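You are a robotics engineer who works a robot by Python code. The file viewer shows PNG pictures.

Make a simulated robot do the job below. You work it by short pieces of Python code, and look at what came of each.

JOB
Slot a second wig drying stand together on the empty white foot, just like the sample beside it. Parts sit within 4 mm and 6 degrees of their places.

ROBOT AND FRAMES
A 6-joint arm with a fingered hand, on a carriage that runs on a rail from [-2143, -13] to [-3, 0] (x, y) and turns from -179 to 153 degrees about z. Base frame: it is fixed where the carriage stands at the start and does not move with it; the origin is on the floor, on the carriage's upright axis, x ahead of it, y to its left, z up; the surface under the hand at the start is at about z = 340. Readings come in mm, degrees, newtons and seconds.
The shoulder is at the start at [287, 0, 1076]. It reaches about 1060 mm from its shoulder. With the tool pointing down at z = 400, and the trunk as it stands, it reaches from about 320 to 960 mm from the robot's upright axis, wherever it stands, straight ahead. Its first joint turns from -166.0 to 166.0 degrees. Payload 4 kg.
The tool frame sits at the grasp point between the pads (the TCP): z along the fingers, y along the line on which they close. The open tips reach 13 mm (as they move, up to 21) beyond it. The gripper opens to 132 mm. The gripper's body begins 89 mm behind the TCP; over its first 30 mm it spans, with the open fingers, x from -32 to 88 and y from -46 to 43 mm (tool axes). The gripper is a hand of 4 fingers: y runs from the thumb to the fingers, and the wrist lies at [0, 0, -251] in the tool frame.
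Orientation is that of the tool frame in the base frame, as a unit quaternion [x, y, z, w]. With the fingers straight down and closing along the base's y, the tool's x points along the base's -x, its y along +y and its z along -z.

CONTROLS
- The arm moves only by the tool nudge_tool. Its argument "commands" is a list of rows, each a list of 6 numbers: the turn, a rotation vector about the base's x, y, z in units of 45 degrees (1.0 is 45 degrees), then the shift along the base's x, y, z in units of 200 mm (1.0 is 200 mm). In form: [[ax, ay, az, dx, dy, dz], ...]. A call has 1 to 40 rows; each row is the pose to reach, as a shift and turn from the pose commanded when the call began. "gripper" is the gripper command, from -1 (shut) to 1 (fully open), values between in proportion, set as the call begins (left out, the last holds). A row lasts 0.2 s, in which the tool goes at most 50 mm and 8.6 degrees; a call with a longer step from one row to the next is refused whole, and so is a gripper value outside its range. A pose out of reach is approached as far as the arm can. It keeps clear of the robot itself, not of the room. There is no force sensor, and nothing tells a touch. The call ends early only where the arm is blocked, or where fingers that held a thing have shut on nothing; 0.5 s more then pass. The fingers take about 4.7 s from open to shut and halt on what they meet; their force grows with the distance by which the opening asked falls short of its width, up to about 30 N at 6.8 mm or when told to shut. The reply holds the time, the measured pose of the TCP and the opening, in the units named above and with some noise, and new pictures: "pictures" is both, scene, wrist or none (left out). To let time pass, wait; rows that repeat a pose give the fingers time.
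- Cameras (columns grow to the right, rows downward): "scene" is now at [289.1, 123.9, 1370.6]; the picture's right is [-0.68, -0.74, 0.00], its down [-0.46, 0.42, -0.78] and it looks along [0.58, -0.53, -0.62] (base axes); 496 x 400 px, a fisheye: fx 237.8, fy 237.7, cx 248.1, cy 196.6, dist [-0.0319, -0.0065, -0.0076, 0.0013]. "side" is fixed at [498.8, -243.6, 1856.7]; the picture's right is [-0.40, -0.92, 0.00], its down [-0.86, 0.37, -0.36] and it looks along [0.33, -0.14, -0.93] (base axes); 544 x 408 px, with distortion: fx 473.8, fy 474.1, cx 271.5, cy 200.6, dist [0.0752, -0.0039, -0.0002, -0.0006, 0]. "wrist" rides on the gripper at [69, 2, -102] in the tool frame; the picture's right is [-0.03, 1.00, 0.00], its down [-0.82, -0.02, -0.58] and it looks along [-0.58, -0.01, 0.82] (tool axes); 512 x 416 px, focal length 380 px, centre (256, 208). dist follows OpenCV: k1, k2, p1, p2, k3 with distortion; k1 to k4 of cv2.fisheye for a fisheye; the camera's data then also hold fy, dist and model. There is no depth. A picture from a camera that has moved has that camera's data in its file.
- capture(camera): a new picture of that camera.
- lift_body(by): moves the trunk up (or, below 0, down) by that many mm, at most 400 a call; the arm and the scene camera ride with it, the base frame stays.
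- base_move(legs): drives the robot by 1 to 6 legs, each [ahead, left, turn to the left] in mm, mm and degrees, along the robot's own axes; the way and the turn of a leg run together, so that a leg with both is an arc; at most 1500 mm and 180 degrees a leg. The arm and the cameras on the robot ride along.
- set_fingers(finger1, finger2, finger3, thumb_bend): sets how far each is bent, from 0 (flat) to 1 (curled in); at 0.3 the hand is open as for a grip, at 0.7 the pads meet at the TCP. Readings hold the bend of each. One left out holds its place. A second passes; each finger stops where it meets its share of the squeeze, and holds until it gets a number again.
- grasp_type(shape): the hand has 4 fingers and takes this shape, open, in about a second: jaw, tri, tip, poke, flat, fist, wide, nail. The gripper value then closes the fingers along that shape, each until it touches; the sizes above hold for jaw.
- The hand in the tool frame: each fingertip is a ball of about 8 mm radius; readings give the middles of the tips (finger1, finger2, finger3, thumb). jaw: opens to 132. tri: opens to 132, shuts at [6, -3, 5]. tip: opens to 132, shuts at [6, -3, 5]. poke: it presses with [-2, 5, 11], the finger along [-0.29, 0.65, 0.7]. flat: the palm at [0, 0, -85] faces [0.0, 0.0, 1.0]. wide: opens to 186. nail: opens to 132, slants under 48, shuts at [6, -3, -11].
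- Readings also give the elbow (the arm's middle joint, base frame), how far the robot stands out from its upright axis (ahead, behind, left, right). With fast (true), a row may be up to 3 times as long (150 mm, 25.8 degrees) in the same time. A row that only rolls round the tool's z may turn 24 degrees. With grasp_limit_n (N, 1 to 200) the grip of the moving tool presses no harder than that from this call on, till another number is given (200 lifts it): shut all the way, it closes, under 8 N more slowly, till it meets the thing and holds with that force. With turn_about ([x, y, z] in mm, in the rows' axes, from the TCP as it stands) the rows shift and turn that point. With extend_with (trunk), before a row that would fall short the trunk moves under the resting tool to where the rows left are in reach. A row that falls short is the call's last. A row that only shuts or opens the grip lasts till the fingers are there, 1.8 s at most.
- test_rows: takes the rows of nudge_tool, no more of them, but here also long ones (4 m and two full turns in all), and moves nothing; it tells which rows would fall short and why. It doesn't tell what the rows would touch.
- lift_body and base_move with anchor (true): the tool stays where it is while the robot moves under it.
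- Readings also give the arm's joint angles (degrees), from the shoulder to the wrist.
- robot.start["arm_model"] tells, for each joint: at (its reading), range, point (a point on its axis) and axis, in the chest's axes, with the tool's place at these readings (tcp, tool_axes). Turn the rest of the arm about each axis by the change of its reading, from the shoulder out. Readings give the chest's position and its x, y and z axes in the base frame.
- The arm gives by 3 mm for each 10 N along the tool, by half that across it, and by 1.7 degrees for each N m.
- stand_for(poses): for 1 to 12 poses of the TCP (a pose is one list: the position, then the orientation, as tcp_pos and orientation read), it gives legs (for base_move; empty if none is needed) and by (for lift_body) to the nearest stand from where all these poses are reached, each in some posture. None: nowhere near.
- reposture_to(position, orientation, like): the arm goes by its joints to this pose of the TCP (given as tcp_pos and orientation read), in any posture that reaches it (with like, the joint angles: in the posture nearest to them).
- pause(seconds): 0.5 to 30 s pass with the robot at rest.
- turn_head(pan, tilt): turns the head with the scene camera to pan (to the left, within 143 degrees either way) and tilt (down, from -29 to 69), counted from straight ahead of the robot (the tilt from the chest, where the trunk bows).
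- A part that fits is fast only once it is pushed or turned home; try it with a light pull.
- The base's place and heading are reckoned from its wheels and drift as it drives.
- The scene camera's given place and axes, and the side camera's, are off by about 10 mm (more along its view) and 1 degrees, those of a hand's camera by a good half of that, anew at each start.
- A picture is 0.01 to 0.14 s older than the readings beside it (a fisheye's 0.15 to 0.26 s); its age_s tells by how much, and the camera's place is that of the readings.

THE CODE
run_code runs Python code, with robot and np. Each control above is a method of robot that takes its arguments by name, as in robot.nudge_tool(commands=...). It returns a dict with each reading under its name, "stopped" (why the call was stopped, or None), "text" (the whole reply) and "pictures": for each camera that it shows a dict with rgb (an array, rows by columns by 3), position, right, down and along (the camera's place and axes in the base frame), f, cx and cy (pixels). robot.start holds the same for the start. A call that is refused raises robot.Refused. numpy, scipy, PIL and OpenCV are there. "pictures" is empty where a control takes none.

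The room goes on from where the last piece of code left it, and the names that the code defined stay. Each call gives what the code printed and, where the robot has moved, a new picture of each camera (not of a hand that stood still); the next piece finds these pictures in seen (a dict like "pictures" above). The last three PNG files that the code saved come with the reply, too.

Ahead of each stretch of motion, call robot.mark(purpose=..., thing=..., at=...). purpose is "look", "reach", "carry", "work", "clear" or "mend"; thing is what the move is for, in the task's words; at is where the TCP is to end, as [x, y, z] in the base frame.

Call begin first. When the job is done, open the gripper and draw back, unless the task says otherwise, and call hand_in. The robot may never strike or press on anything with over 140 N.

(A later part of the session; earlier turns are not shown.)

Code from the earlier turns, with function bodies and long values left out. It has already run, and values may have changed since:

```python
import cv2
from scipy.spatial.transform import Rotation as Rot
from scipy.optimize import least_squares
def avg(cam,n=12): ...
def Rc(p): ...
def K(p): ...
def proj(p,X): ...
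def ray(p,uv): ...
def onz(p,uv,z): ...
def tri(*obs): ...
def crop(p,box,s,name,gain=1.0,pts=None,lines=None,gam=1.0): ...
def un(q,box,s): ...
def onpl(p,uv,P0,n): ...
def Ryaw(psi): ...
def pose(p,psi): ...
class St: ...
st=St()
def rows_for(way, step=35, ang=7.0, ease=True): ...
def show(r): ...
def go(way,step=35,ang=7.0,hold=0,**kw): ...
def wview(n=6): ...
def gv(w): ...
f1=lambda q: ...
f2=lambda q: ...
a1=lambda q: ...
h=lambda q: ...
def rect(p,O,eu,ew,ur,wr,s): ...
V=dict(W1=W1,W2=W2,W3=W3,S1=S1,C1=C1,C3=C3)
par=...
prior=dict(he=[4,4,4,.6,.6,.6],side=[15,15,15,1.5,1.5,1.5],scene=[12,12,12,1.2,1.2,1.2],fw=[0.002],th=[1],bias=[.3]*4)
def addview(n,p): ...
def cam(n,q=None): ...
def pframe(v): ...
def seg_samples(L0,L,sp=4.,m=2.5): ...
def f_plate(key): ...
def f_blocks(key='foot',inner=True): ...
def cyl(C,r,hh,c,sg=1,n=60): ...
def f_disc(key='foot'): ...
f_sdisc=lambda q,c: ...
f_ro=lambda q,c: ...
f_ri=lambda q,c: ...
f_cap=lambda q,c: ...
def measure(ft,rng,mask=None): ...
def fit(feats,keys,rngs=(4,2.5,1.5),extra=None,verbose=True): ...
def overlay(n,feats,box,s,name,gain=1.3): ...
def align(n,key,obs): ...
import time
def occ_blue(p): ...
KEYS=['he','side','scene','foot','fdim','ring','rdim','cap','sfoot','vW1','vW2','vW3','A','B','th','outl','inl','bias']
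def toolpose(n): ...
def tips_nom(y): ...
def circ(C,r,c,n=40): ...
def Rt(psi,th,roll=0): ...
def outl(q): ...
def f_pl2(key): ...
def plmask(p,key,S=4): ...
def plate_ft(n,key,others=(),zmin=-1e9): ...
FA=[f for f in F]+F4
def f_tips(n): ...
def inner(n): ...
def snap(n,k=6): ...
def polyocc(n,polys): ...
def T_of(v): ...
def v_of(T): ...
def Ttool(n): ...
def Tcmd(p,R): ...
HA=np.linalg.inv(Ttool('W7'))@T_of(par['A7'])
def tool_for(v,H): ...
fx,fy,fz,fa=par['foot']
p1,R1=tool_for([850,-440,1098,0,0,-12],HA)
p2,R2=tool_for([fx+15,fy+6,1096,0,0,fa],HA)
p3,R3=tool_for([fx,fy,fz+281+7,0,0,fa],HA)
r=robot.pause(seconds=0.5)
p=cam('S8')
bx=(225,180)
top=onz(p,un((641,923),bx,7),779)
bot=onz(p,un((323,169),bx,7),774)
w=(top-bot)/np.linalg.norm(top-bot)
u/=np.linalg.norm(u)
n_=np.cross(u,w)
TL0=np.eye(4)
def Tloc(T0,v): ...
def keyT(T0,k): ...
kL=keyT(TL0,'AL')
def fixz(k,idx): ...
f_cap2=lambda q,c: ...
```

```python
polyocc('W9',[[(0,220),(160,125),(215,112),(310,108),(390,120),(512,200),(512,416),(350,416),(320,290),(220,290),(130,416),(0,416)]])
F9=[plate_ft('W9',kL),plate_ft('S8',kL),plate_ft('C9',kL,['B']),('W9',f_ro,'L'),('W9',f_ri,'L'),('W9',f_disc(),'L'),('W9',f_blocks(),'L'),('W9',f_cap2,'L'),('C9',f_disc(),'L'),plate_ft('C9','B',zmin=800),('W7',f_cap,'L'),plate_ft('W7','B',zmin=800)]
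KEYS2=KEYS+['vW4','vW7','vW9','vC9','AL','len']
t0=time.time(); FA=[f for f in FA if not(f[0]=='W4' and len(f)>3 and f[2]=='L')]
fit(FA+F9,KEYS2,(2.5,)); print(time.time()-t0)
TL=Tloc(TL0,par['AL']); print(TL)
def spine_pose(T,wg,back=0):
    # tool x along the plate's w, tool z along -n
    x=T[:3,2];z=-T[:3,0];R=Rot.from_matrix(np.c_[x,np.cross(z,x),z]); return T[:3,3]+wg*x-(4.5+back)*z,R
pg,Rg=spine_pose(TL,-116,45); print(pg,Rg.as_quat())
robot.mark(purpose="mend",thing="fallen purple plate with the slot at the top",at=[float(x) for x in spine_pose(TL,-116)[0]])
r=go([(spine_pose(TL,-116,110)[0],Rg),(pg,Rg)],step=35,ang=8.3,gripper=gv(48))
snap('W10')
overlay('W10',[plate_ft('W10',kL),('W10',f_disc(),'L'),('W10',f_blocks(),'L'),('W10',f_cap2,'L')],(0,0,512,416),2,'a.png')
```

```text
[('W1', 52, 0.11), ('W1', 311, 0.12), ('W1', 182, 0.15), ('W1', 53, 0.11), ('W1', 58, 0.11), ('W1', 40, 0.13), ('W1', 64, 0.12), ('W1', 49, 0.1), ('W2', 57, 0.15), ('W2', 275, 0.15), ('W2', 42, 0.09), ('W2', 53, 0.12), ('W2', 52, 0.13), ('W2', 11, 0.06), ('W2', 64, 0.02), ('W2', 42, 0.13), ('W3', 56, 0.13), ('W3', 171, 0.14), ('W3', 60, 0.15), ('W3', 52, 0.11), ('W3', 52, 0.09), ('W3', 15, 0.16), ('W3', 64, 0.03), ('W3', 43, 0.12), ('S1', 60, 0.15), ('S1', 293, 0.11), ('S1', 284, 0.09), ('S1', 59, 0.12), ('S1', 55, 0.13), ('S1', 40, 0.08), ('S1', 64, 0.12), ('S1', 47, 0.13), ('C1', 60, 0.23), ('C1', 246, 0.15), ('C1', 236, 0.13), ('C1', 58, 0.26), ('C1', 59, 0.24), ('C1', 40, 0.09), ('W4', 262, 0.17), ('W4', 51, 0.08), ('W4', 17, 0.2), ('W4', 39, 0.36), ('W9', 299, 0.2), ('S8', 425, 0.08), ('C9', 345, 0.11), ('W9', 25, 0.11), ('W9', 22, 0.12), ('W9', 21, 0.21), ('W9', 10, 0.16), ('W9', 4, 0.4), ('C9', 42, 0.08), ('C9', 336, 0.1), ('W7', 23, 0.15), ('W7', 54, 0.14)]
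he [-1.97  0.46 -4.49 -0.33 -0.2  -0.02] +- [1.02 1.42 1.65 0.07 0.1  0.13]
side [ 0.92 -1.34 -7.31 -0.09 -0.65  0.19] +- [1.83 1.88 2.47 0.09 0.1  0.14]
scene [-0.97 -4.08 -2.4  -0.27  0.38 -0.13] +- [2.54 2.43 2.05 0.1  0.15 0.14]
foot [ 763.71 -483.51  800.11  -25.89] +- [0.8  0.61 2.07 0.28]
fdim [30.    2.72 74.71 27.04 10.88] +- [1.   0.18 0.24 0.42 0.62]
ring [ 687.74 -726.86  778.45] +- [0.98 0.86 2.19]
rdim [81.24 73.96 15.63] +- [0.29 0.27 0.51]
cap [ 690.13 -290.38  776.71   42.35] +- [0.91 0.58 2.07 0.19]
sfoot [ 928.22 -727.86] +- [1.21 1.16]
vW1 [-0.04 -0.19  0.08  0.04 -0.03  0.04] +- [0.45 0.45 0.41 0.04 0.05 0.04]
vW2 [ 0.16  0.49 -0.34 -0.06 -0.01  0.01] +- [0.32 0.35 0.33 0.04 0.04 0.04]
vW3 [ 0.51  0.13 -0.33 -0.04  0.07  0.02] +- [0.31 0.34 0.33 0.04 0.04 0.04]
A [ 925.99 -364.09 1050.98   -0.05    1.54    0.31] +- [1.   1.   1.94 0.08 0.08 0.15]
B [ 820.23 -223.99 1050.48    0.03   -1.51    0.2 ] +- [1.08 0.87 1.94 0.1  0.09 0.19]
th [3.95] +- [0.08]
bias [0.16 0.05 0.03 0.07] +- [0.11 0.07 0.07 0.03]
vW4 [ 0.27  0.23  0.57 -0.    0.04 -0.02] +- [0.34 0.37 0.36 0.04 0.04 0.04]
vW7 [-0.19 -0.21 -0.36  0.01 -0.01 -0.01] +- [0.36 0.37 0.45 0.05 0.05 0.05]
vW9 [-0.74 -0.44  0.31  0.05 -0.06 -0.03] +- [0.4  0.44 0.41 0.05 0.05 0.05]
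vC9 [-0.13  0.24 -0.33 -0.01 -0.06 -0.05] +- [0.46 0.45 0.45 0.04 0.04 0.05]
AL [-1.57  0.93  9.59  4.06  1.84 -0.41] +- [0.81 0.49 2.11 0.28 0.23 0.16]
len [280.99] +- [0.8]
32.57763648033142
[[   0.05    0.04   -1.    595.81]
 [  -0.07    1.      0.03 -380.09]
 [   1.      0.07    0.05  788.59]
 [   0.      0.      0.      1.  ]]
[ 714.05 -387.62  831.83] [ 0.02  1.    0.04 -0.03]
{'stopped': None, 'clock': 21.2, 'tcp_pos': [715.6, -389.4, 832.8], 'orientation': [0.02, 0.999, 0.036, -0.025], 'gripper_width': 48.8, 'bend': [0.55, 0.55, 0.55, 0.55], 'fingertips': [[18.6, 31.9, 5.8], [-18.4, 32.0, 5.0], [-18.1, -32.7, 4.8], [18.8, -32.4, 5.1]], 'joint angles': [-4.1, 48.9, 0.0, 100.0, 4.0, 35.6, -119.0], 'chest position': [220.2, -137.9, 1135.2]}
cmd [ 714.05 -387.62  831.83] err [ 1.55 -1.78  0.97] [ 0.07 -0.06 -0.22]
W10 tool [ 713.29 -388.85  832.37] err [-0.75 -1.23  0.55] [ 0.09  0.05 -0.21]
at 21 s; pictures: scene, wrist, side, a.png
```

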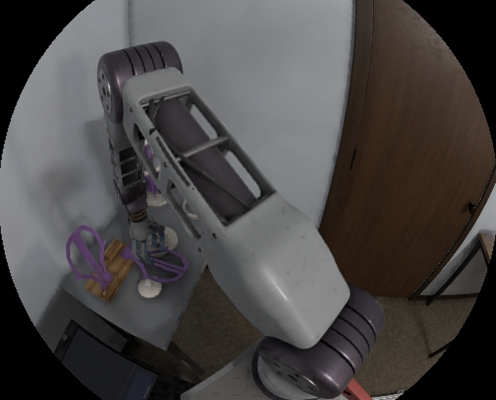

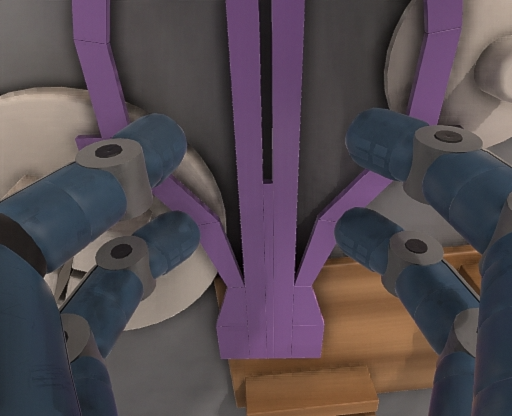

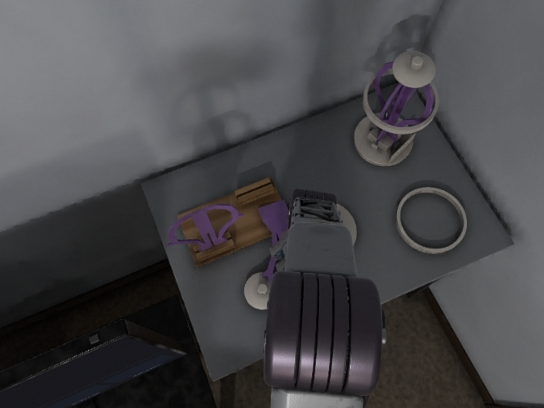

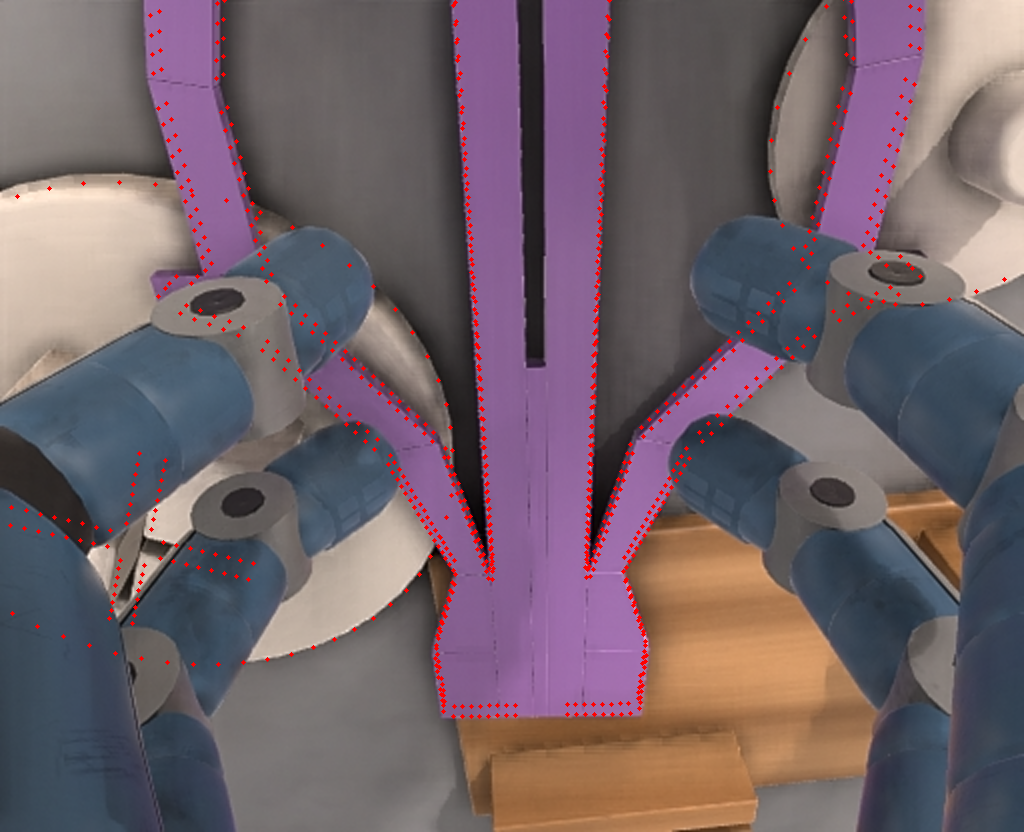

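```python
polyocc('W10',[[(0,200),(75,160),(78,142),(125,125),(160,110),(190,130),(170,200),(205,215),(200,250),(130,310),(100,416),(0,416)],[(342,130),(370,104),(480,125),(512,180),(512,416),(430,416),(400,310),(330,240),(345,203),(400,210),(400,190),(350,170)]])
F10=[plate_ft('W10',kL),('W10',f_disc(),'L'),('W10',f_cap2,'L'),('S8',f_cap2,'L')]
fit(F10[:1],['AL'],(7,4),verbose=False)
def tipc(q):
    p=cam('W9',dict(q,vW9=np.zeros(6))); t,R=toolpose('W9'); uv=proj(p,t+np.array([[18,0,5.],[-18,0,5]])@R.T)
    e=uv[:,1]-[141,232]
    return np.r_[(e[0]-e[1])/1.0,e.mean()/2.0,(uv[:,0].mean()-266.3)/2.5,(q['cap2'][2:]-q['cap'][2:])*10]
prior['fw']=[0.004]
KEYS3=KEYS2+['vW10','fw','cap2']
fit(FA+F9+F10,KEYS3,(3,1.5),extra=tipc); print(tipc(par),par['fw']*100); print(par['outl'].reshape(-1,2).T,par['inl'].reshape(-1,2).T)
TL=Tloc(TL0,par['AL']); print(TL, spine_pose(TL,-118)[0])
overlay('W10',F10,(0,0,512,416),2,'a.png')
```

```text
[('W1', 53, 0.08), ('W1', 309, 0.13), ('W1', 182, 0.13), ('W1', 52, 0.1), ('W1', 58, 0.09), ('W1', 40, 0.17), ('W1', 64, 0.15), ('W1', 50, 0.12), ('W2', 49, 0.09), ('W2', 270, 0.13), ('W2', 42, 0.15), ('W2', 54, 0.07), ('W2', 52, 0.11), ('W2', 11, 0.11), ('W2', 64, 0.1), ('W2', 41, 0.14), ('W3', 55, 0.09), ('W3', 159, 0.11), ('W3', 60, 0.13), ('W3', 53, 0.09), ('W3', 54, 0.09), ('W3', 15, 0.18), ('W3', 64, 0.1), ('W3', 41, 0.11), ('S1', 60, 0.12), ('S1', 292, 0.15), ('S1', 283, 0.08), ('S1', 55, 0.09), ('S1', 55, 0.09), ('S1', 40, 0.12), ('S1', 64, 0.13), ('S1', 47, 0.13), ('C1', 51, 0.15), ('C1', 234, 0.1), ('C1', 234, 0.16), ('C1', 59, 0.26), ('C1', 58, 0.25), ('C1', 40, 0.12), ('W4', 239, 0.15), ('W4', 49, 0.1), ('W4', 17, 0.24), ('W4', 37, 0.31), ('W9', 299, 0.14), ('S8', 427, 0.08), ('C9', 352, 0.09), ('W9', 25, 0.1), ('W9', 22, 0.13), ('W9',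 23, 0.23), ('W9', 14, 0.13), ('W9', 7, 0.39), ('C9', 40, 0.11), ('C9', 333, 0.09), ('W7', 23, 0.23), ('W7', 55, 0.14), ('W10', 259, 0.12), ('W10', 23, 0.18), ('W10', 6, 0.19), ('S8', 27, 0.1)]
he [-2.85  0.19 -1.15 -0.31 -0.16 -0.11] +- [0.53 0.63 1.08 0.06 0.07 0.11]
side [ 2.66 -0.86 -2.76 -0.12 -0.68  0.1 ] +- [1.5  1.47 1.94 0.08 0.08 0.12]
scene [-0.05 -2.25  2.03 -0.24  0.3  -0.16] +- [2.2  1.91 1.69 0.1  0.13 0.12]
foot [ 763.24 -484.3   798.35  -25.79] +- [0.42 0.41 1.19 0.27]
fdim [30.    2.58 74.71 27.14 10.95] +- [1.   0.14 0.19 0.37 0.52]
ring [ 687.9  -727.11  776.71] +- [0.72 0.7  1.32]
rdim [81.16 73.6  15.64] +- [0.24 0.24 0.49]
cap [ 689.58 -291.84  774.63   42.35] +- [0.55 0.53 1.18 0.15]
sfoot [ 927.81 -727.77] +- [0.78 0.79]
vW1 [-0.37 -0.41  0.12  0.06 -0.04  0.04] +- [0.43 0.42 0.4  0.04 0.04 0.04]
vW2 [ 0.23  0.22 -0.27 -0.06 -0.02  0.01] +- [0.31 0.34 0.31 0.04 0.04 0.04]
vW3 [ 0.52 -0.06 -0.46 -0.04  0.06  0.02] +- [0.3  0.31 0.3  0.03 0.04 0.04]
A [ 925.07 -365.03 1048.48   -0.02    1.58    0.39] +- [0.51 0.53 1.14 0.08 0.07 0.12]
B [ 819.39 -225.51 1047.94    0.06   -1.48    0.29] +- [0.63 0.5  1.14 0.09 0.08 0.16]
th [3.94] +- [0.08]
bias [ 0.08 -0.01 -0.    0.04] +- [0.09 0.05 0.06 0.02]
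vW4 [ 0.15  0.45  0.49 -0.01  0.03 -0.02] +- [0.33 0.35 0.35 0.04 0.04 0.04]
vW7 [-0.28 -0.02 -0.36  0.01 -0.01 -0.02] +- [0.35 0.36 0.45 0.05 0.05 0.05]
vW9 [-0.45 -0.29  0.15  0.03 -0.03 -0.04] +- [0.41 0.4  0.32 0.05 0.05 0.04]
vC9 [-0.15  0.2  -0.42  0.01 -0.06 -0.05] +- [0.46 0.45 0.45 0.04 0.04 0.05]
AL [-1.91 -0.44  7.66  4.19  1.58 -0.3 ] +- [0.54 0.57 1.17 0.12 0.14 0.12]
len [280.08] +- [0.6]
vW10 [-0.18  0.07  0.2   0.02 -0.    0.01] +- [0.43 0.4  0.42 0.06 0.05 0.05]
fw [-0.] +- [0.]
cap2 [ 688.79 -291.18  774.62   42.37] +- [0.62 0.58 1.19 0.17]
[ 0.7  -0.15  1.1  -0.12  0.19] [-0.01]
[[   5.5    23.67   39.94   61.93   72.05   72.01   84.89   83.29   65.98   39.84   24.14   34.07   34.06]
 [  -0.     -0.     -7.98  -36.81  -75.16 -115.22 -115.33 -121.39 -130.15 -165.33 -210.29 -245.44 -262.  ]] [[  14.07   14.01   32.3    51.23   60.22   59.12   25.63   14.28]
 [-214.99  -11.19  -17.92  -42.89  -76.98 -118.52 -161.67 -215.05]]
[[   0.05    0.04   -1.    595.47]
 [  -0.07    1.      0.03 -381.46]
 [   1.      0.07    0.05  786.66]
 [   0.      0.      0.      1.  ]] [ 713.47 -385.63  785.5 ]
at 21 s; pictures: a.png
```

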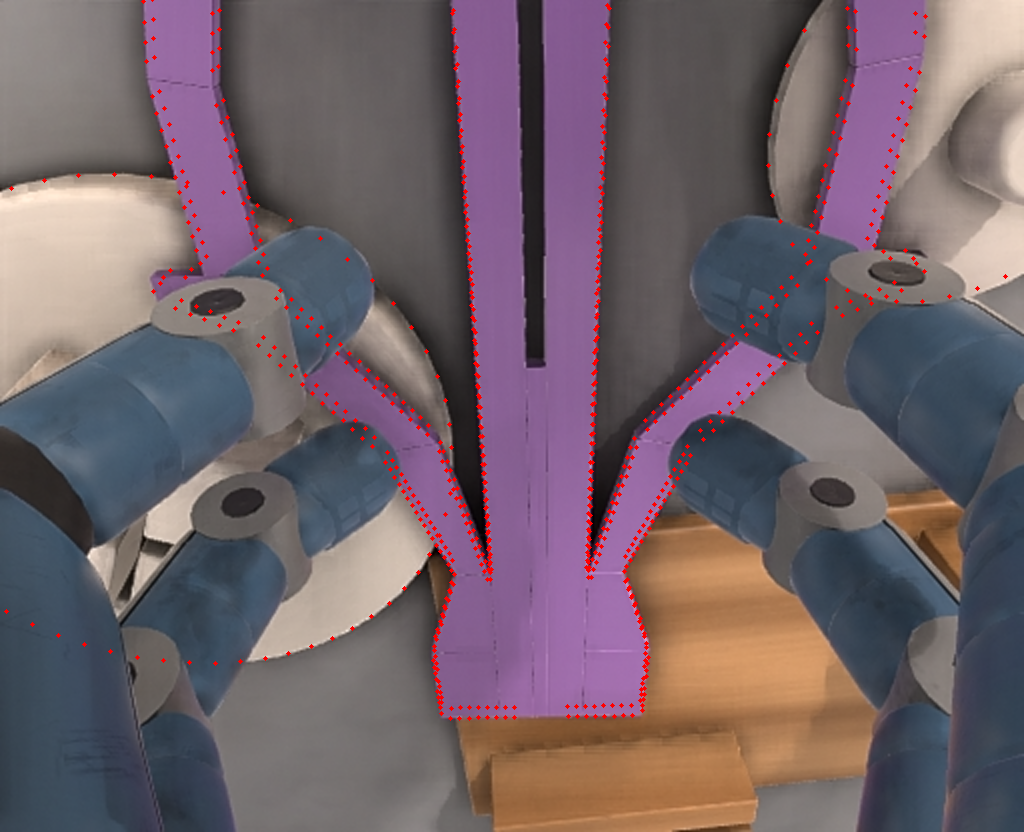

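```python
pg,Rg=spine_pose(TL,-111)
r=go([(spine_pose(TL,-111,20)[0]+[0.6,1.2,-0.5],Rg),(pg+[0.6,1.2,-0.6],Rg)],step=10,gripper=gv(36))
snap('W11')
par['AL11']=par['AL'].copy(); kL11=keyT(TL0,'AL11')
def occ_hand(n):
    a=V[n]['rgbf']; m=cv2.morphologyEx(V[n]['occ'],cv2.MORPH_CLOSE,cv2.getStructuringElement(cv2.MORPH_ELLIPSE,(61,31))); V[n]['occ']=cv2.dilate(m,np.ones((5,5)))
occ_hand('W11')
fit([plate_ft('W11',kL11)],['AL11'],(4,2))
H=np.linalg.inv(Ttool('W11'))@Tloc(TL0,par['AL11']); print(H, H@[0,0,-93,1],H@[0,0,-129,1])
overlay('W11',[plate_ft('W11',kL11)],(0,0,512,416),2,'a.png')
```

```text
{'stopped': None, 'clock': 22.7, 'tcp_pos': [707.7, -386.2, 784.9], 'orientation': [0.018, 0.999, 0.037, -0.024], 'gripper_width': 37.0, 'bend': [0.59, 0.59, 0.59, 0.59], 'fingertips': [[17.8, 26.2, 5.7], [-18.3, 25.8, 4.7], [-19.1, -26.4, 5.3], [18.1, -26.9, 5.3]], 'joint angles': [-4.0, 53.5, 0.0, 100.4, 4.9, 30.5, -120.5], 'chest position': [220.3, -137.9, 1135.1]}
cmd [ 707.08 -384.21  785.24] err [ 0.62 -1.99 -0.34] [ 0.05  0.08 -0.1 ]
W11 tool [ 706.19 -385.96  785.58] err [-0.89 -1.76  0.34] [ 0.1   0.15 -0.09]
[('W11', 179, 0.12)]
AL11 [-1.95 -0.68  8.    4.21  1.68 -0.31] +- [0.34 0.07 0.25 0.1  0.12 0.03]
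[[  0.     0.     1.   110.77]
 [  0.     1.    -0.     0.18]
 [ -1.     0.     0.     4.19]
 [  0.     0.     0.     1.  ]] [17.77  0.31  4.11  1.  ] [-18.23   0.37   4.08   1.  ]
at 23 s; pictures: scene, wrist, side, a.png
```

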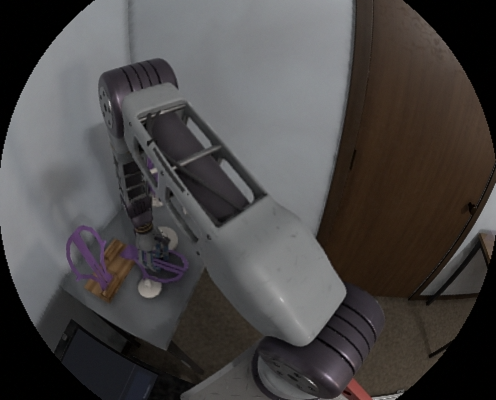

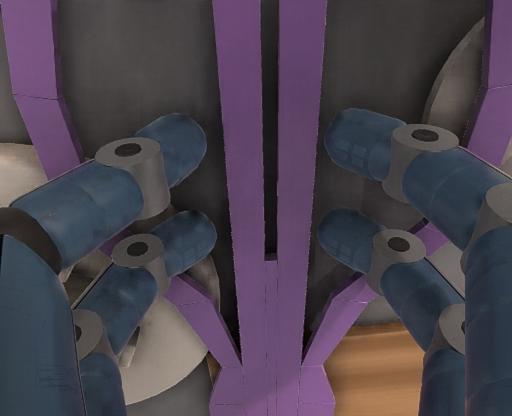

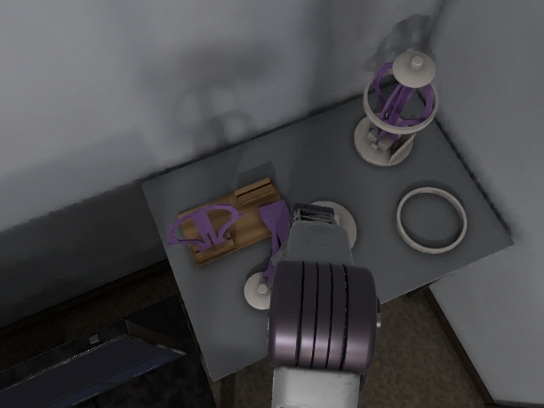

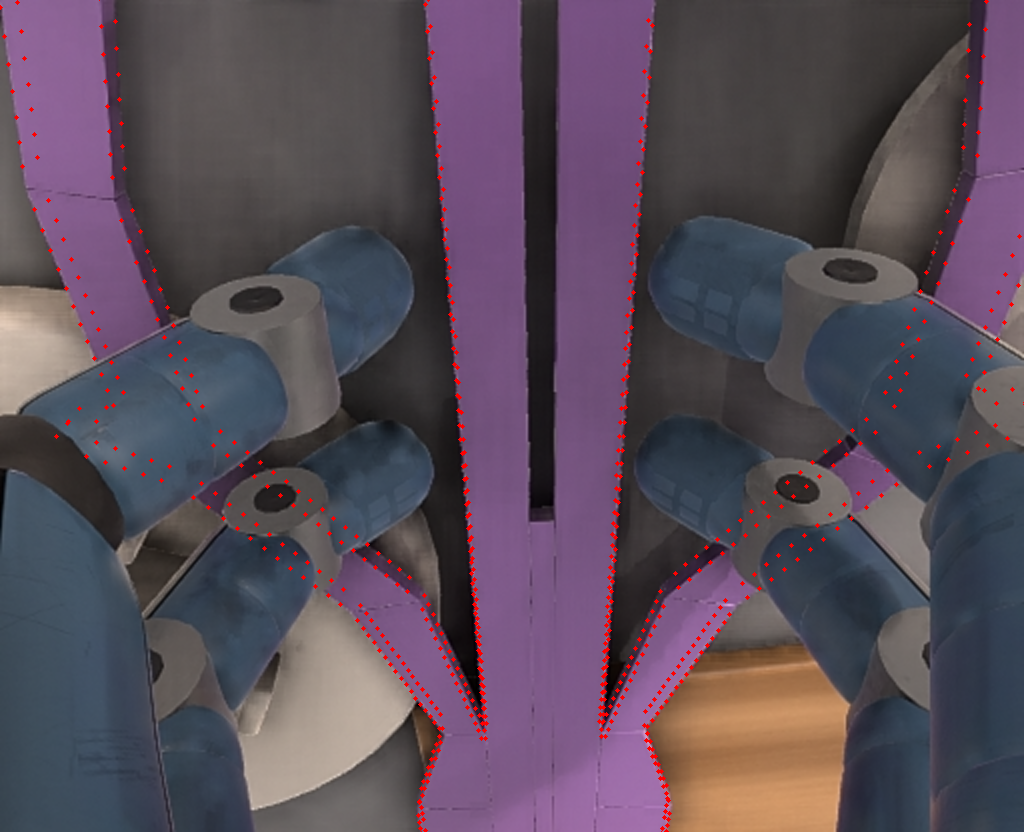

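```python
r=go([(st.p+[0,1.2,0],st.R)],gripper=-1,hold=4)
snap('W12'); occ_hand('W12')
def fit_held(n,H,rngs=(5,3,2),more=(),verbose=True):
    T0=Ttool(n)@H; par['h'+n]=np.zeros(6); k=keyT(T0,'h'+n)
    fit([plate_ft(m,k) for m in (n,)+tuple(more)],['h'+n],rngs,verbose=verbose)
    return np.linalg.inv(Ttool(n))@Tloc(T0,par['h'+n]),k
H12,k12=fit_held('W12',H); print(H12@[0,0,-93,1],H12@[0,0,-129,1])
overlay('W12',[plate_ft('W12',k12)],(0,0,512,416),2,'a.png')
```

```text
{'stopped': None, 'clock': 24.1, 'tcp_pos': [706.8, -384.5, 785.8], 'orientation': [0.018, 0.999, 0.037, -0.024], 'gripper_width': 24.9, 'bend': [0.64, 0.64, 0.64, 0.62], 'fingertips': [[17.5, 18.7, 5.1], [-18.0, 17.7, 4.9], [-17.7, -19.6, 3.8], [18.3, -17.9, 3.9]], 'joint angles': [-4.1, 53.4, 0.0, 100.6, 5.0, 30.4, -120.4], 'chest position': [220.2, -137.9, 1135.2]}
cmd [ 707.08 -383.01  785.24] err [-0.28 -1.49  0.56] [ 0.05  0.08 -0.1 ]
W12 tool [ 705.45 -383.25  784.77] err [-1.64 -0.25 -0.47] [ 0.09  0.06 -0.17]
[('W12', 140, 0.12)]
hW12 [ 0.69 -1.26  2.82 -0.15  0.44 -0.21] +- [0.53 0.08 0.26 0.09 0.15 0.03]
[17.18 -1.11  1.85  1.  ] [-18.82  -1.21   2.08   1.  ]
at 24 s; pictures: scene, wrist, side, a.png
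```

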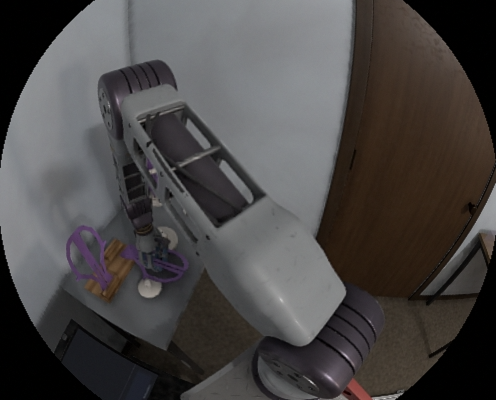

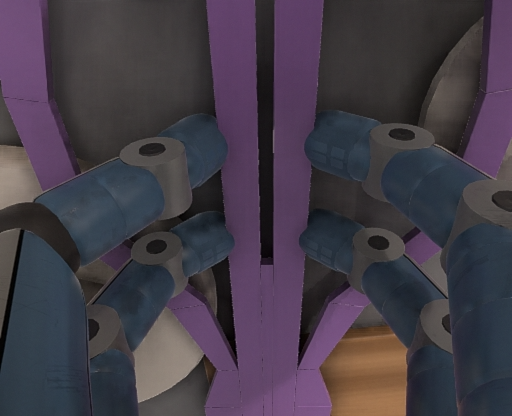

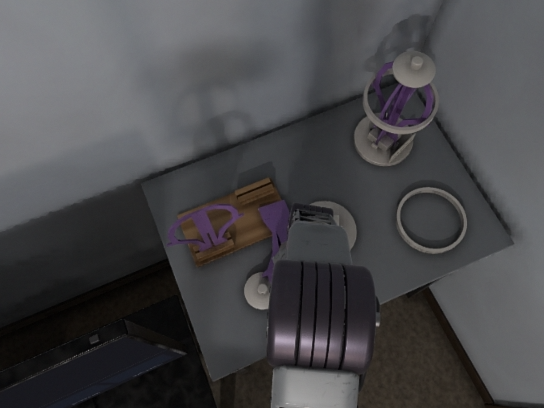

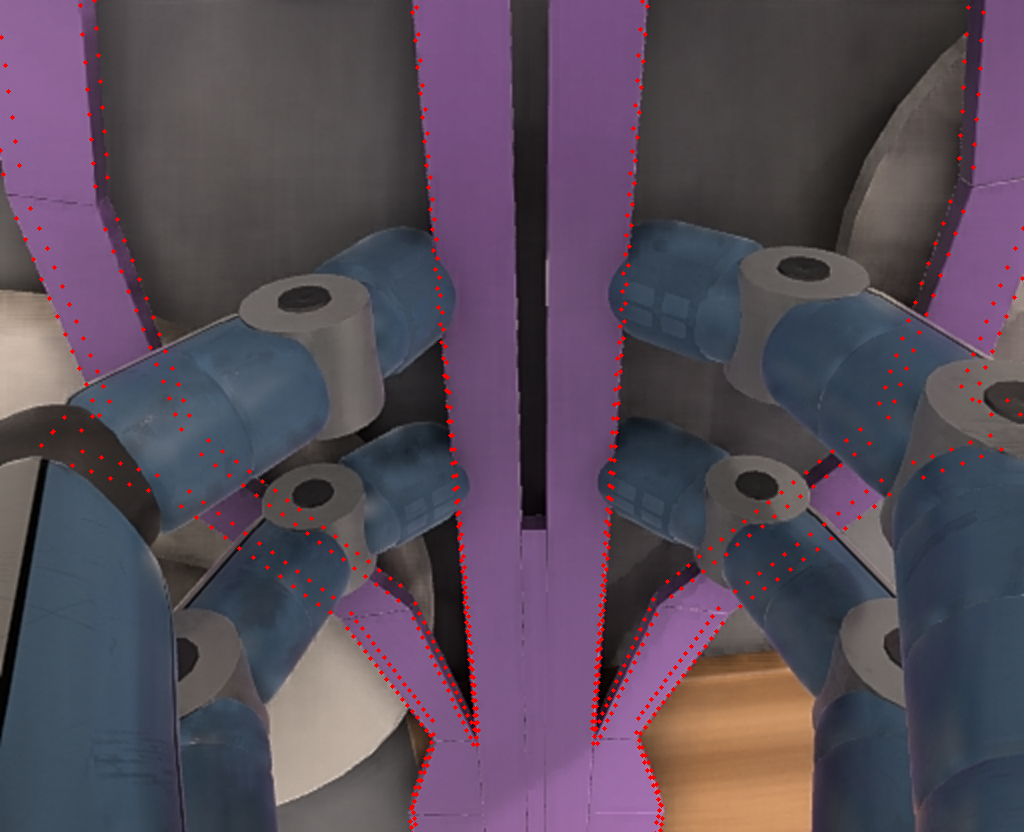

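```python
AM=robot.start['arm_model']
def fk(j,r=None,pts=False):
    r=r or st.last; T=np.eye(4);T[:3,:3]=np.array(r['chest axes']).T;T[:3,3]=r['chest position']; Ps=[]
    for i in range(7):
        a=np.array(AM['axis'][i]); p=np.array(AM['point'][i]); Ps.append((T@np.r_[p,1])[:3])
        if not a.any(): continue
        R=Rot.from_rotvec(a/np.linalg.norm(a)*np.radians(j[i]-AM['at'][i])).as_matrix(); D=np.eye(4);D[:3,:3]=R;D[:3,3]=p-R@p; T=T@D
    E=np.eye(4);E[:3,:3]=np.array(AM['tool_axes']).T;E[:3,3]=AM['tcp']; T=T@E
    return (T,np.array(Ps)) if pts else T
IDX=[0,1,3,4,5,6]
def ik(p,R,j0):
    def mk(x): j=np.zeros(7);j[IDX]=x;return j
    def res(x):
        T=fk(mk(x)); return np.r_[T[:3,3]-p,(Rot.from_matrix(T[:3,:3])*R.inv()).as_rotvec()*300,(x-np.array(j0)[IDX])*1e-3]
    s=least_squares(res,np.array(j0,float)[IDX],method='lm'); return mk(s.x),np.abs(s.fun[:6]).max()
j0=np.array(st.last['joint angles']); print(fk(j0)[:3,3])
fx,fy,fz,fa=par['foot']
for yaw,seeds in((fa+180,[[5,50,0,120,0,-90,90],[5,50,0,120,170,90,-90],[5,50,0,120,-170,90,-90]]),(fa+270,[[20,60,0,60,90,90,-90],[20,60,0,60,-90,90,90]])):
    for dz in(10,-27):
        p,R=tool_for([fx,fy,fz+280+dz,0,0,yaw],H12); print(p,R.as_matrix()[:,2])
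        for s in seeds: print('   ',*ik(p,R,s))
```

```text
[ 707.67 -384.61  785.01]
[ 760.98 -484.48  978.18] [ 0.9  -0.44 -0.01]
    [  4.81  53.26   0.   128.27 -10.89 -91.15  89.54] 3.134305132102e-06
    [  4.79  53.26   0.   128.29 169.12  91.16 -90.45] 1.2103615745218121e-06
    [   4.79   53.26    0.    128.29 -190.88   91.16  -90.45] 6.235786945141264e-06
[ 760.98 -484.48  941.18] [ 0.9  -0.44 -0.01]
    [  4.81  58.77   0.   125.74 -10.92 -94.07  88.98] 3.145234914181394e-06
    [  4.79  58.77   0.   125.75 169.1   94.08 -91.02] 1.5036706838000848e-06
    [   4.79   58.77    0.    125.75 -190.9    94.08  -91.02] 6.251241807531115e-06
[ 763.42 -486.57  978.18] [ 0.44  0.9  -0.01]
    [ 20.9   74.53   0.    59.    70.41 108.93 -47.08] 1.1002231442569512e-05
    [ 20.89 119.04   0.   -36.03 -86.87 243.19 187.48] 7.119284795020793e-05
[ 763.42 -486.57  941.18] [ 0.44  0.9  -0.01]
    [ 20.9   78.8    0.    55.81  70.06 108.57 -48.15] 1.2712656594082718e-05
    [ 20.89 120.34   0.   -32.84 -89.14 243.03 182.44] 7.231347179392796e-05
at 24 s; pictures: none, as the robot has not moved
```

```python
def plate_pts(T):
    L=outl(par); p,_=seg_samples(L,L,8.,0.1); p=np.vstack([p,p*[-1,1]]); return T[:3,3]+p@T[:3,1:3].T
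Bpts=plate_pts(T_of(par['B']))
pE,RE=tool_for([fx,fy,fz+280+14,0,0,fa+180],H12); jE,_=ik(pE,RE,[5,50,0,120,0,-90,90])
pL=st.p+[0,-5,60]; jL,_=ik(pL,st.R,j0); print(jL,jE)
def bez(P_,s):
    P_=[np.array(x,float) for x in P_]
    while len(P_)>1: P_=[a*(1-s)+b*s for a,b in zip(P_,P_[1:])]
    return P_[0]
def jpath(jA,jB,ctrl,N=30,f6=lambda s:s,f7=lambda s:s):
    way=[];js=[];j=jA.copy()
    for s in np.linspace(0,1,N+1)[1:]:
        j=j.copy(); j[4]=jA[4]+(jB[4]-jA[4])*s; j[5]=jA[5]+(jB[5]-jA[5])*f6(s); j[6]=jA[6]+(jB[6]-jA[6])*f7(s); p=bez(ctrl,s)
        def res(x): jj=j.copy();jj[[0,1,3]]=x;return fk(jj)[:3,3]-p
        j[[0,1,3]]=least_squares(res,j[[0,1,3]],method='lm').x; T=fk(j); way.append((T[:3,3],Rot.from_matrix(T[:3,:3]))); js.append(j)
    return way,js
way,js=jpath(jL,jE,[pL,(705,-430,980),(740,-475,1050),pE])
for (p,R),j in list(zip(way,js))[::2]:
    X=plate_pts(Tcmd(p,R)@H12); _,Ps=fk(j,pts=True)
    print(p.round(),j.round(),'zmin',X[:,2].min().round(),'dB',np.linalg.norm(X[:,None]-Bpts,axis=2).min().round(),'dS',np.linalg.norm(X[:,:2]-par['sfoot'],axis=1).min().round(),'wrist',Ps[5].round())
rows,_=rows_for([(pL,st.R)]+way,20,8); print(len(rows),robot.test_rows(commands=rows)['text'])
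```

```text
[  -3.78   46.81    0.    101.9     4.27   35.66 -119.93] [  4.81  52.66   0.   128.52 -10.89 -90.8   89.61]
[ 707. -392.  858.] [  -4.   44.    0.  105.    4.   31. -113.] zmin 854.0 dB 102.0 dS 282.0 wrist [ 705. -401. 1110.]
[ 708. -401.  884.] [ -3.  39.   0. 111.   3.  23. -99.] zmin 869.0 dB 89.0 dS 246.0 wrist [ 678. -390. 1133.]
[ 709. -409.  907.] [ -3.  35.   0. 116.   2.  15. -85.] zmin 877.0 dB 72.0 dS 222.0 wrist [ 653. -380. 1150.]
[ 711. -417.  928.] [ -2.  32.   0. 120.   1.   6. -71.] zmin 885.0 dB 75.0 dS 216.0 wrist [ 629. -371. 1161.]
[ 714. -426.  947.] [ -2.  30.   0. 124.  -0.  -2. -57.] zmin 894.0 dB 83.0 dS 215.0 wrist [ 608. -364. 1167.]
[ 717. -434.  964.] [ -1.  28.   0. 127.  -1. -11. -43.] zmin 904.0 dB 79.0 dS 221.0 wrist [ 590. -359. 1167.]
[ 721. -441.  978.] [ -1.  27.   0. 129.  -2. -19. -29.] zmin 916.0 dB 73.0 dS 239.0 wrist [ 575. -355. 1164.]
[ 725. -448.  990.] [  0.  28.   0. 131.  -3. -28. -15.] zmin 928.0 dB 70.0 dS 261.0 wrist [ 562. -354. 1156.]
[ 730. -455.  999.] [  1.  29.   0. 133.  -4. -36.  -1.] zmin 929.0 dB 75.0 dS 282.0 wrist [ 552. -353. 1145.]
[ 735. -462. 1005.] [  2.  30.   0. 134.  -5. -44.  13.] zmin 930.0 dB 78.0 dS 281.0 wrist [ 545. -355. 1130.]
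[ 740. -467. 1008.] [  2.  33.   0. 134.  -6. -53.  27.] zmin 913.0 dB 88.0 dS 276.0 wrist [ 539. -357. 1112.]
[ 745. -473. 1008.] [  3.  36.   0. 134.  -7. -61.  41.] zmin 882.0 dB 101.0 dS 273.0 wrist [ 535. -360. 1090.]
[ 750. -477. 1005.] [  4.  40.   0. 133.  -8. -70.  55.] zmin 854.0 dB 112.0 dS 271.0 wrist [ 533. -364. 1065.]
[ 754. -481.  998.] [  4.  45.   0. 132.  -9. -78.  69.] zmin 831.0 dB 112.0 dS 268.0 wrist [ 533. -368. 1036.]
[ 759. -483.  989.] [  5.  50.   0. 130. -10. -87.  83.] zmin 816.0 dB 110.0 dS 264.0 wrist [ 534. -372. 1002.]
33 would fall short: row 30, 31, 32, 33 (row 30: joint 4 at its end (1 is at the shoulder); short by 3.0 mm and 195.0 degrees; another posture of the arm reaches the last pose; with extend_with the robot looks for a place from which the rows are in reach)
fingertips at the last pose, as now bent (base frame): [[757.0, -505.0, 1001.0], [757.0, -504.0, 965.0], [773.0, -470.0, 964.0], [773.0, -471.0, 1000.0]]
at 24 s; pictures: scene, wrist, side
```

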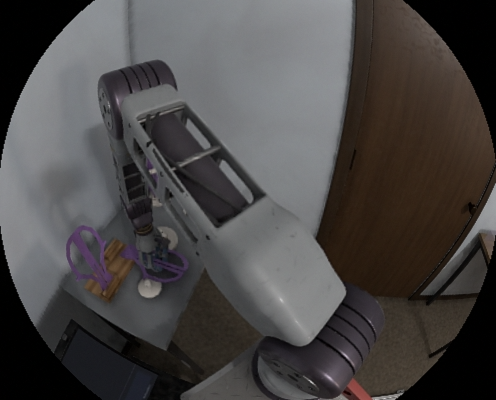

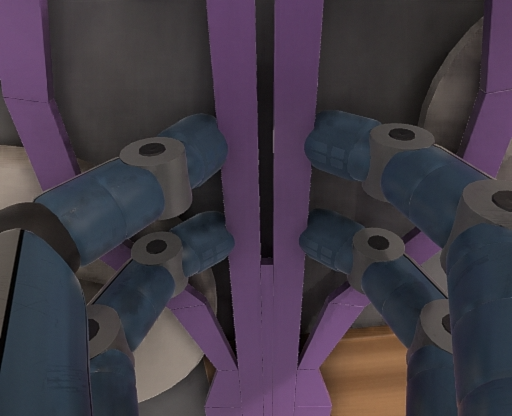

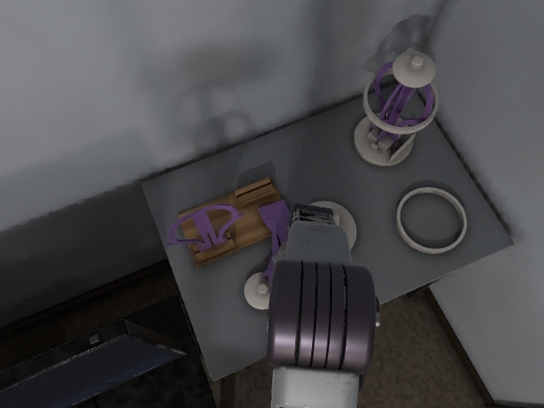

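```python
_rf=rows_for
def rows_for(way,step=35,ang=7.0,ease=True):
    rows,end=_rf(way,step,ang,ease); prev=np.zeros(3)
    for r_ in rows:
        v=np.array(r_[:3]); m=np.linalg.norm(v)
        if m>1e-6:
            alt=v/m*(m-8)
            if np.linalg.norm(alt-prev)<np.linalg.norm(v-prev): v=alt
        r_[:3]=[float(x) for x in v]; prev=v
    return rows,end
rows,_=rows_for([(pL,st.R)]+way,20,8); print(len(rows),robot.test_rows(commands=rows)['text'])
robot.mark(purpose="carry",thing="purple plate with the slot at the top",at=[761,-484,941])
r=go([(pL,st.R)]+way[:14],20,8)
snap('W13'); occ_hand('W13')
H13,k13=fit_held('W13',H12); print(H13@[0,0,-93,1],H13@[0,0,-129,1])
```

```text
33 every row is in reach
fingertips at the last pose, as now bent (base frame): [[757.0, -505.0, 1001.0], [757.0, -504.0, 965.0], [773.0, -470.0, 964.0], [773.0, -471.0, 1000.0]]
{'stopped': None, 'clock': 28.1, 'tcp_pos': [722.7, -445.9, 983.8], 'orientation': [0.688, 0.614, 0.123, 0.368], 'gripper_width': 25.0, 'bend': [0.64, 0.64, 0.64, 0.62], 'fingertips': [[17.5, 18.7, 5.1], [-18.0, 17.7, 4.9], [-17.7, -19.6, 3.8], [18.3, -17.9, 3.9]], 'joint angles': [0.1, 27.6, 0.0, 130.2, -4.0, -23.4, -21.3], 'chest position': [220.2, -137.9, 1135.2]}
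cmd [ 723.2  -444.85  984.17] err [-0.5  -1.05 -0.37] [ 0.18 -0.21  0.28]
W13 tool [ 721.97 -447.02  984.51] err [-1.23 -2.17  0.34] [ 0.22 -0.11  0.12]
[('W13', 172, 0.23)]
hW13 [-0.16 -0.31  0.66  0.3   0.05  0.03] +- [0.22 0.29 0.25 0.09 0.08 0.09]
[16.68 -1.05  1.79  1.  ] [-19.32  -1.24   2.18   1.  ]
at 28 s; pictures: scene, wrist, side
```

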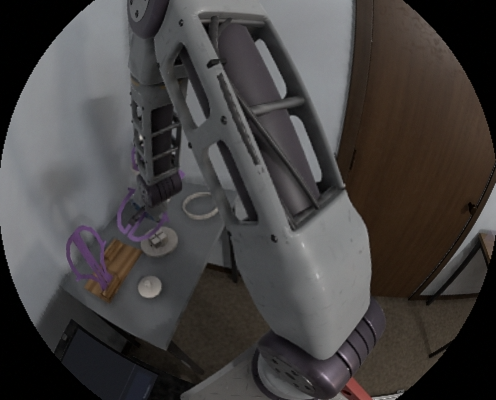

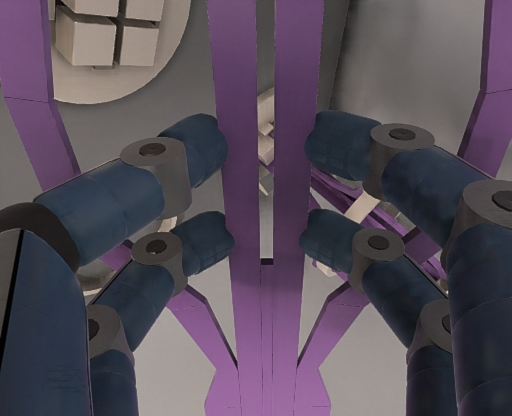

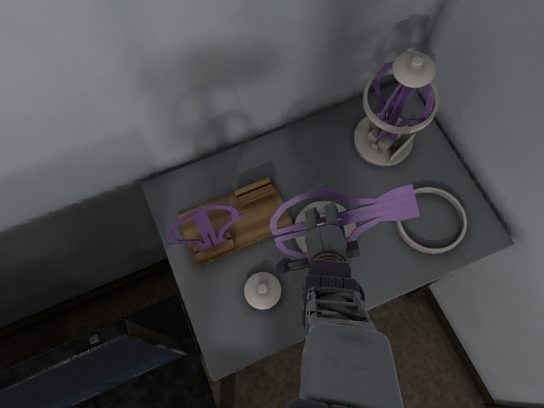

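```python
addview('S13',avg('side',10))
r=go(way[14:],20,8)
snap('W14'); occ_hand('W14'); addview('S14',avg('side',16)); addview('C14',avg('scene'))
H14,k14=fit_held('W14',H12); print(H14@[0,0,-93,1],H14@[0,0,-129,1])
ff=lambda n:[plate_ft(n,k14),(n,f_disc(),'L'),(n,f_blocks(),'L')]
overlay('W14',ff('W14'),(0,0,512,416),2,'a.png'); crop(V['S14'],(270,140,390,275),8,'b.png',1.6);overlay('S14',ff('S14'),(270,140,390,275),8,'c.png')
```

```text
{'stopped': None, 'clock': 32.1, 'tcp_pos': [759.8, -487.3, 982.4], 'orientation': [0.692, -0.16, 0.686, 0.161], 'gripper_width': 25.0, 'bend': [0.64, 0.64, 0.64, 0.62], 'fingertips': [[17.5, 18.7, 5.1], [-18.0, 17.7, 4.9], [-17.7, -19.6, 3.8], [18.3, -17.9, 3.9]], 'joint angles': [5.0, 52.8, 0.0, 128.3, -11.1, -90.7, 89.6], 'chest position': [220.3, -137.9, 1135.2]}
cmd [ 760.98 -484.48  982.18] err [-1.18 -2.82  0.22] [ 0.01  0.09 -0.21]
W14 tool [ 758.72 -486.65  981.23] err [-2.25 -2.17 -0.95] [-0.04 -0.1   0.05]
[('W14', 155, 0.23)]
hW14 [ 0.02 -0.17  0.1   0.1   0.06  0.05] +- [0.24 0.15 0.32 0.06 0.11 0.1 ]
[17.28 -1.06  1.79  1.  ] [-18.72  -1.2    1.96   1.  ]
at 32 s; pictures: scene, wrist, side, a.png, b.png, c.png
```

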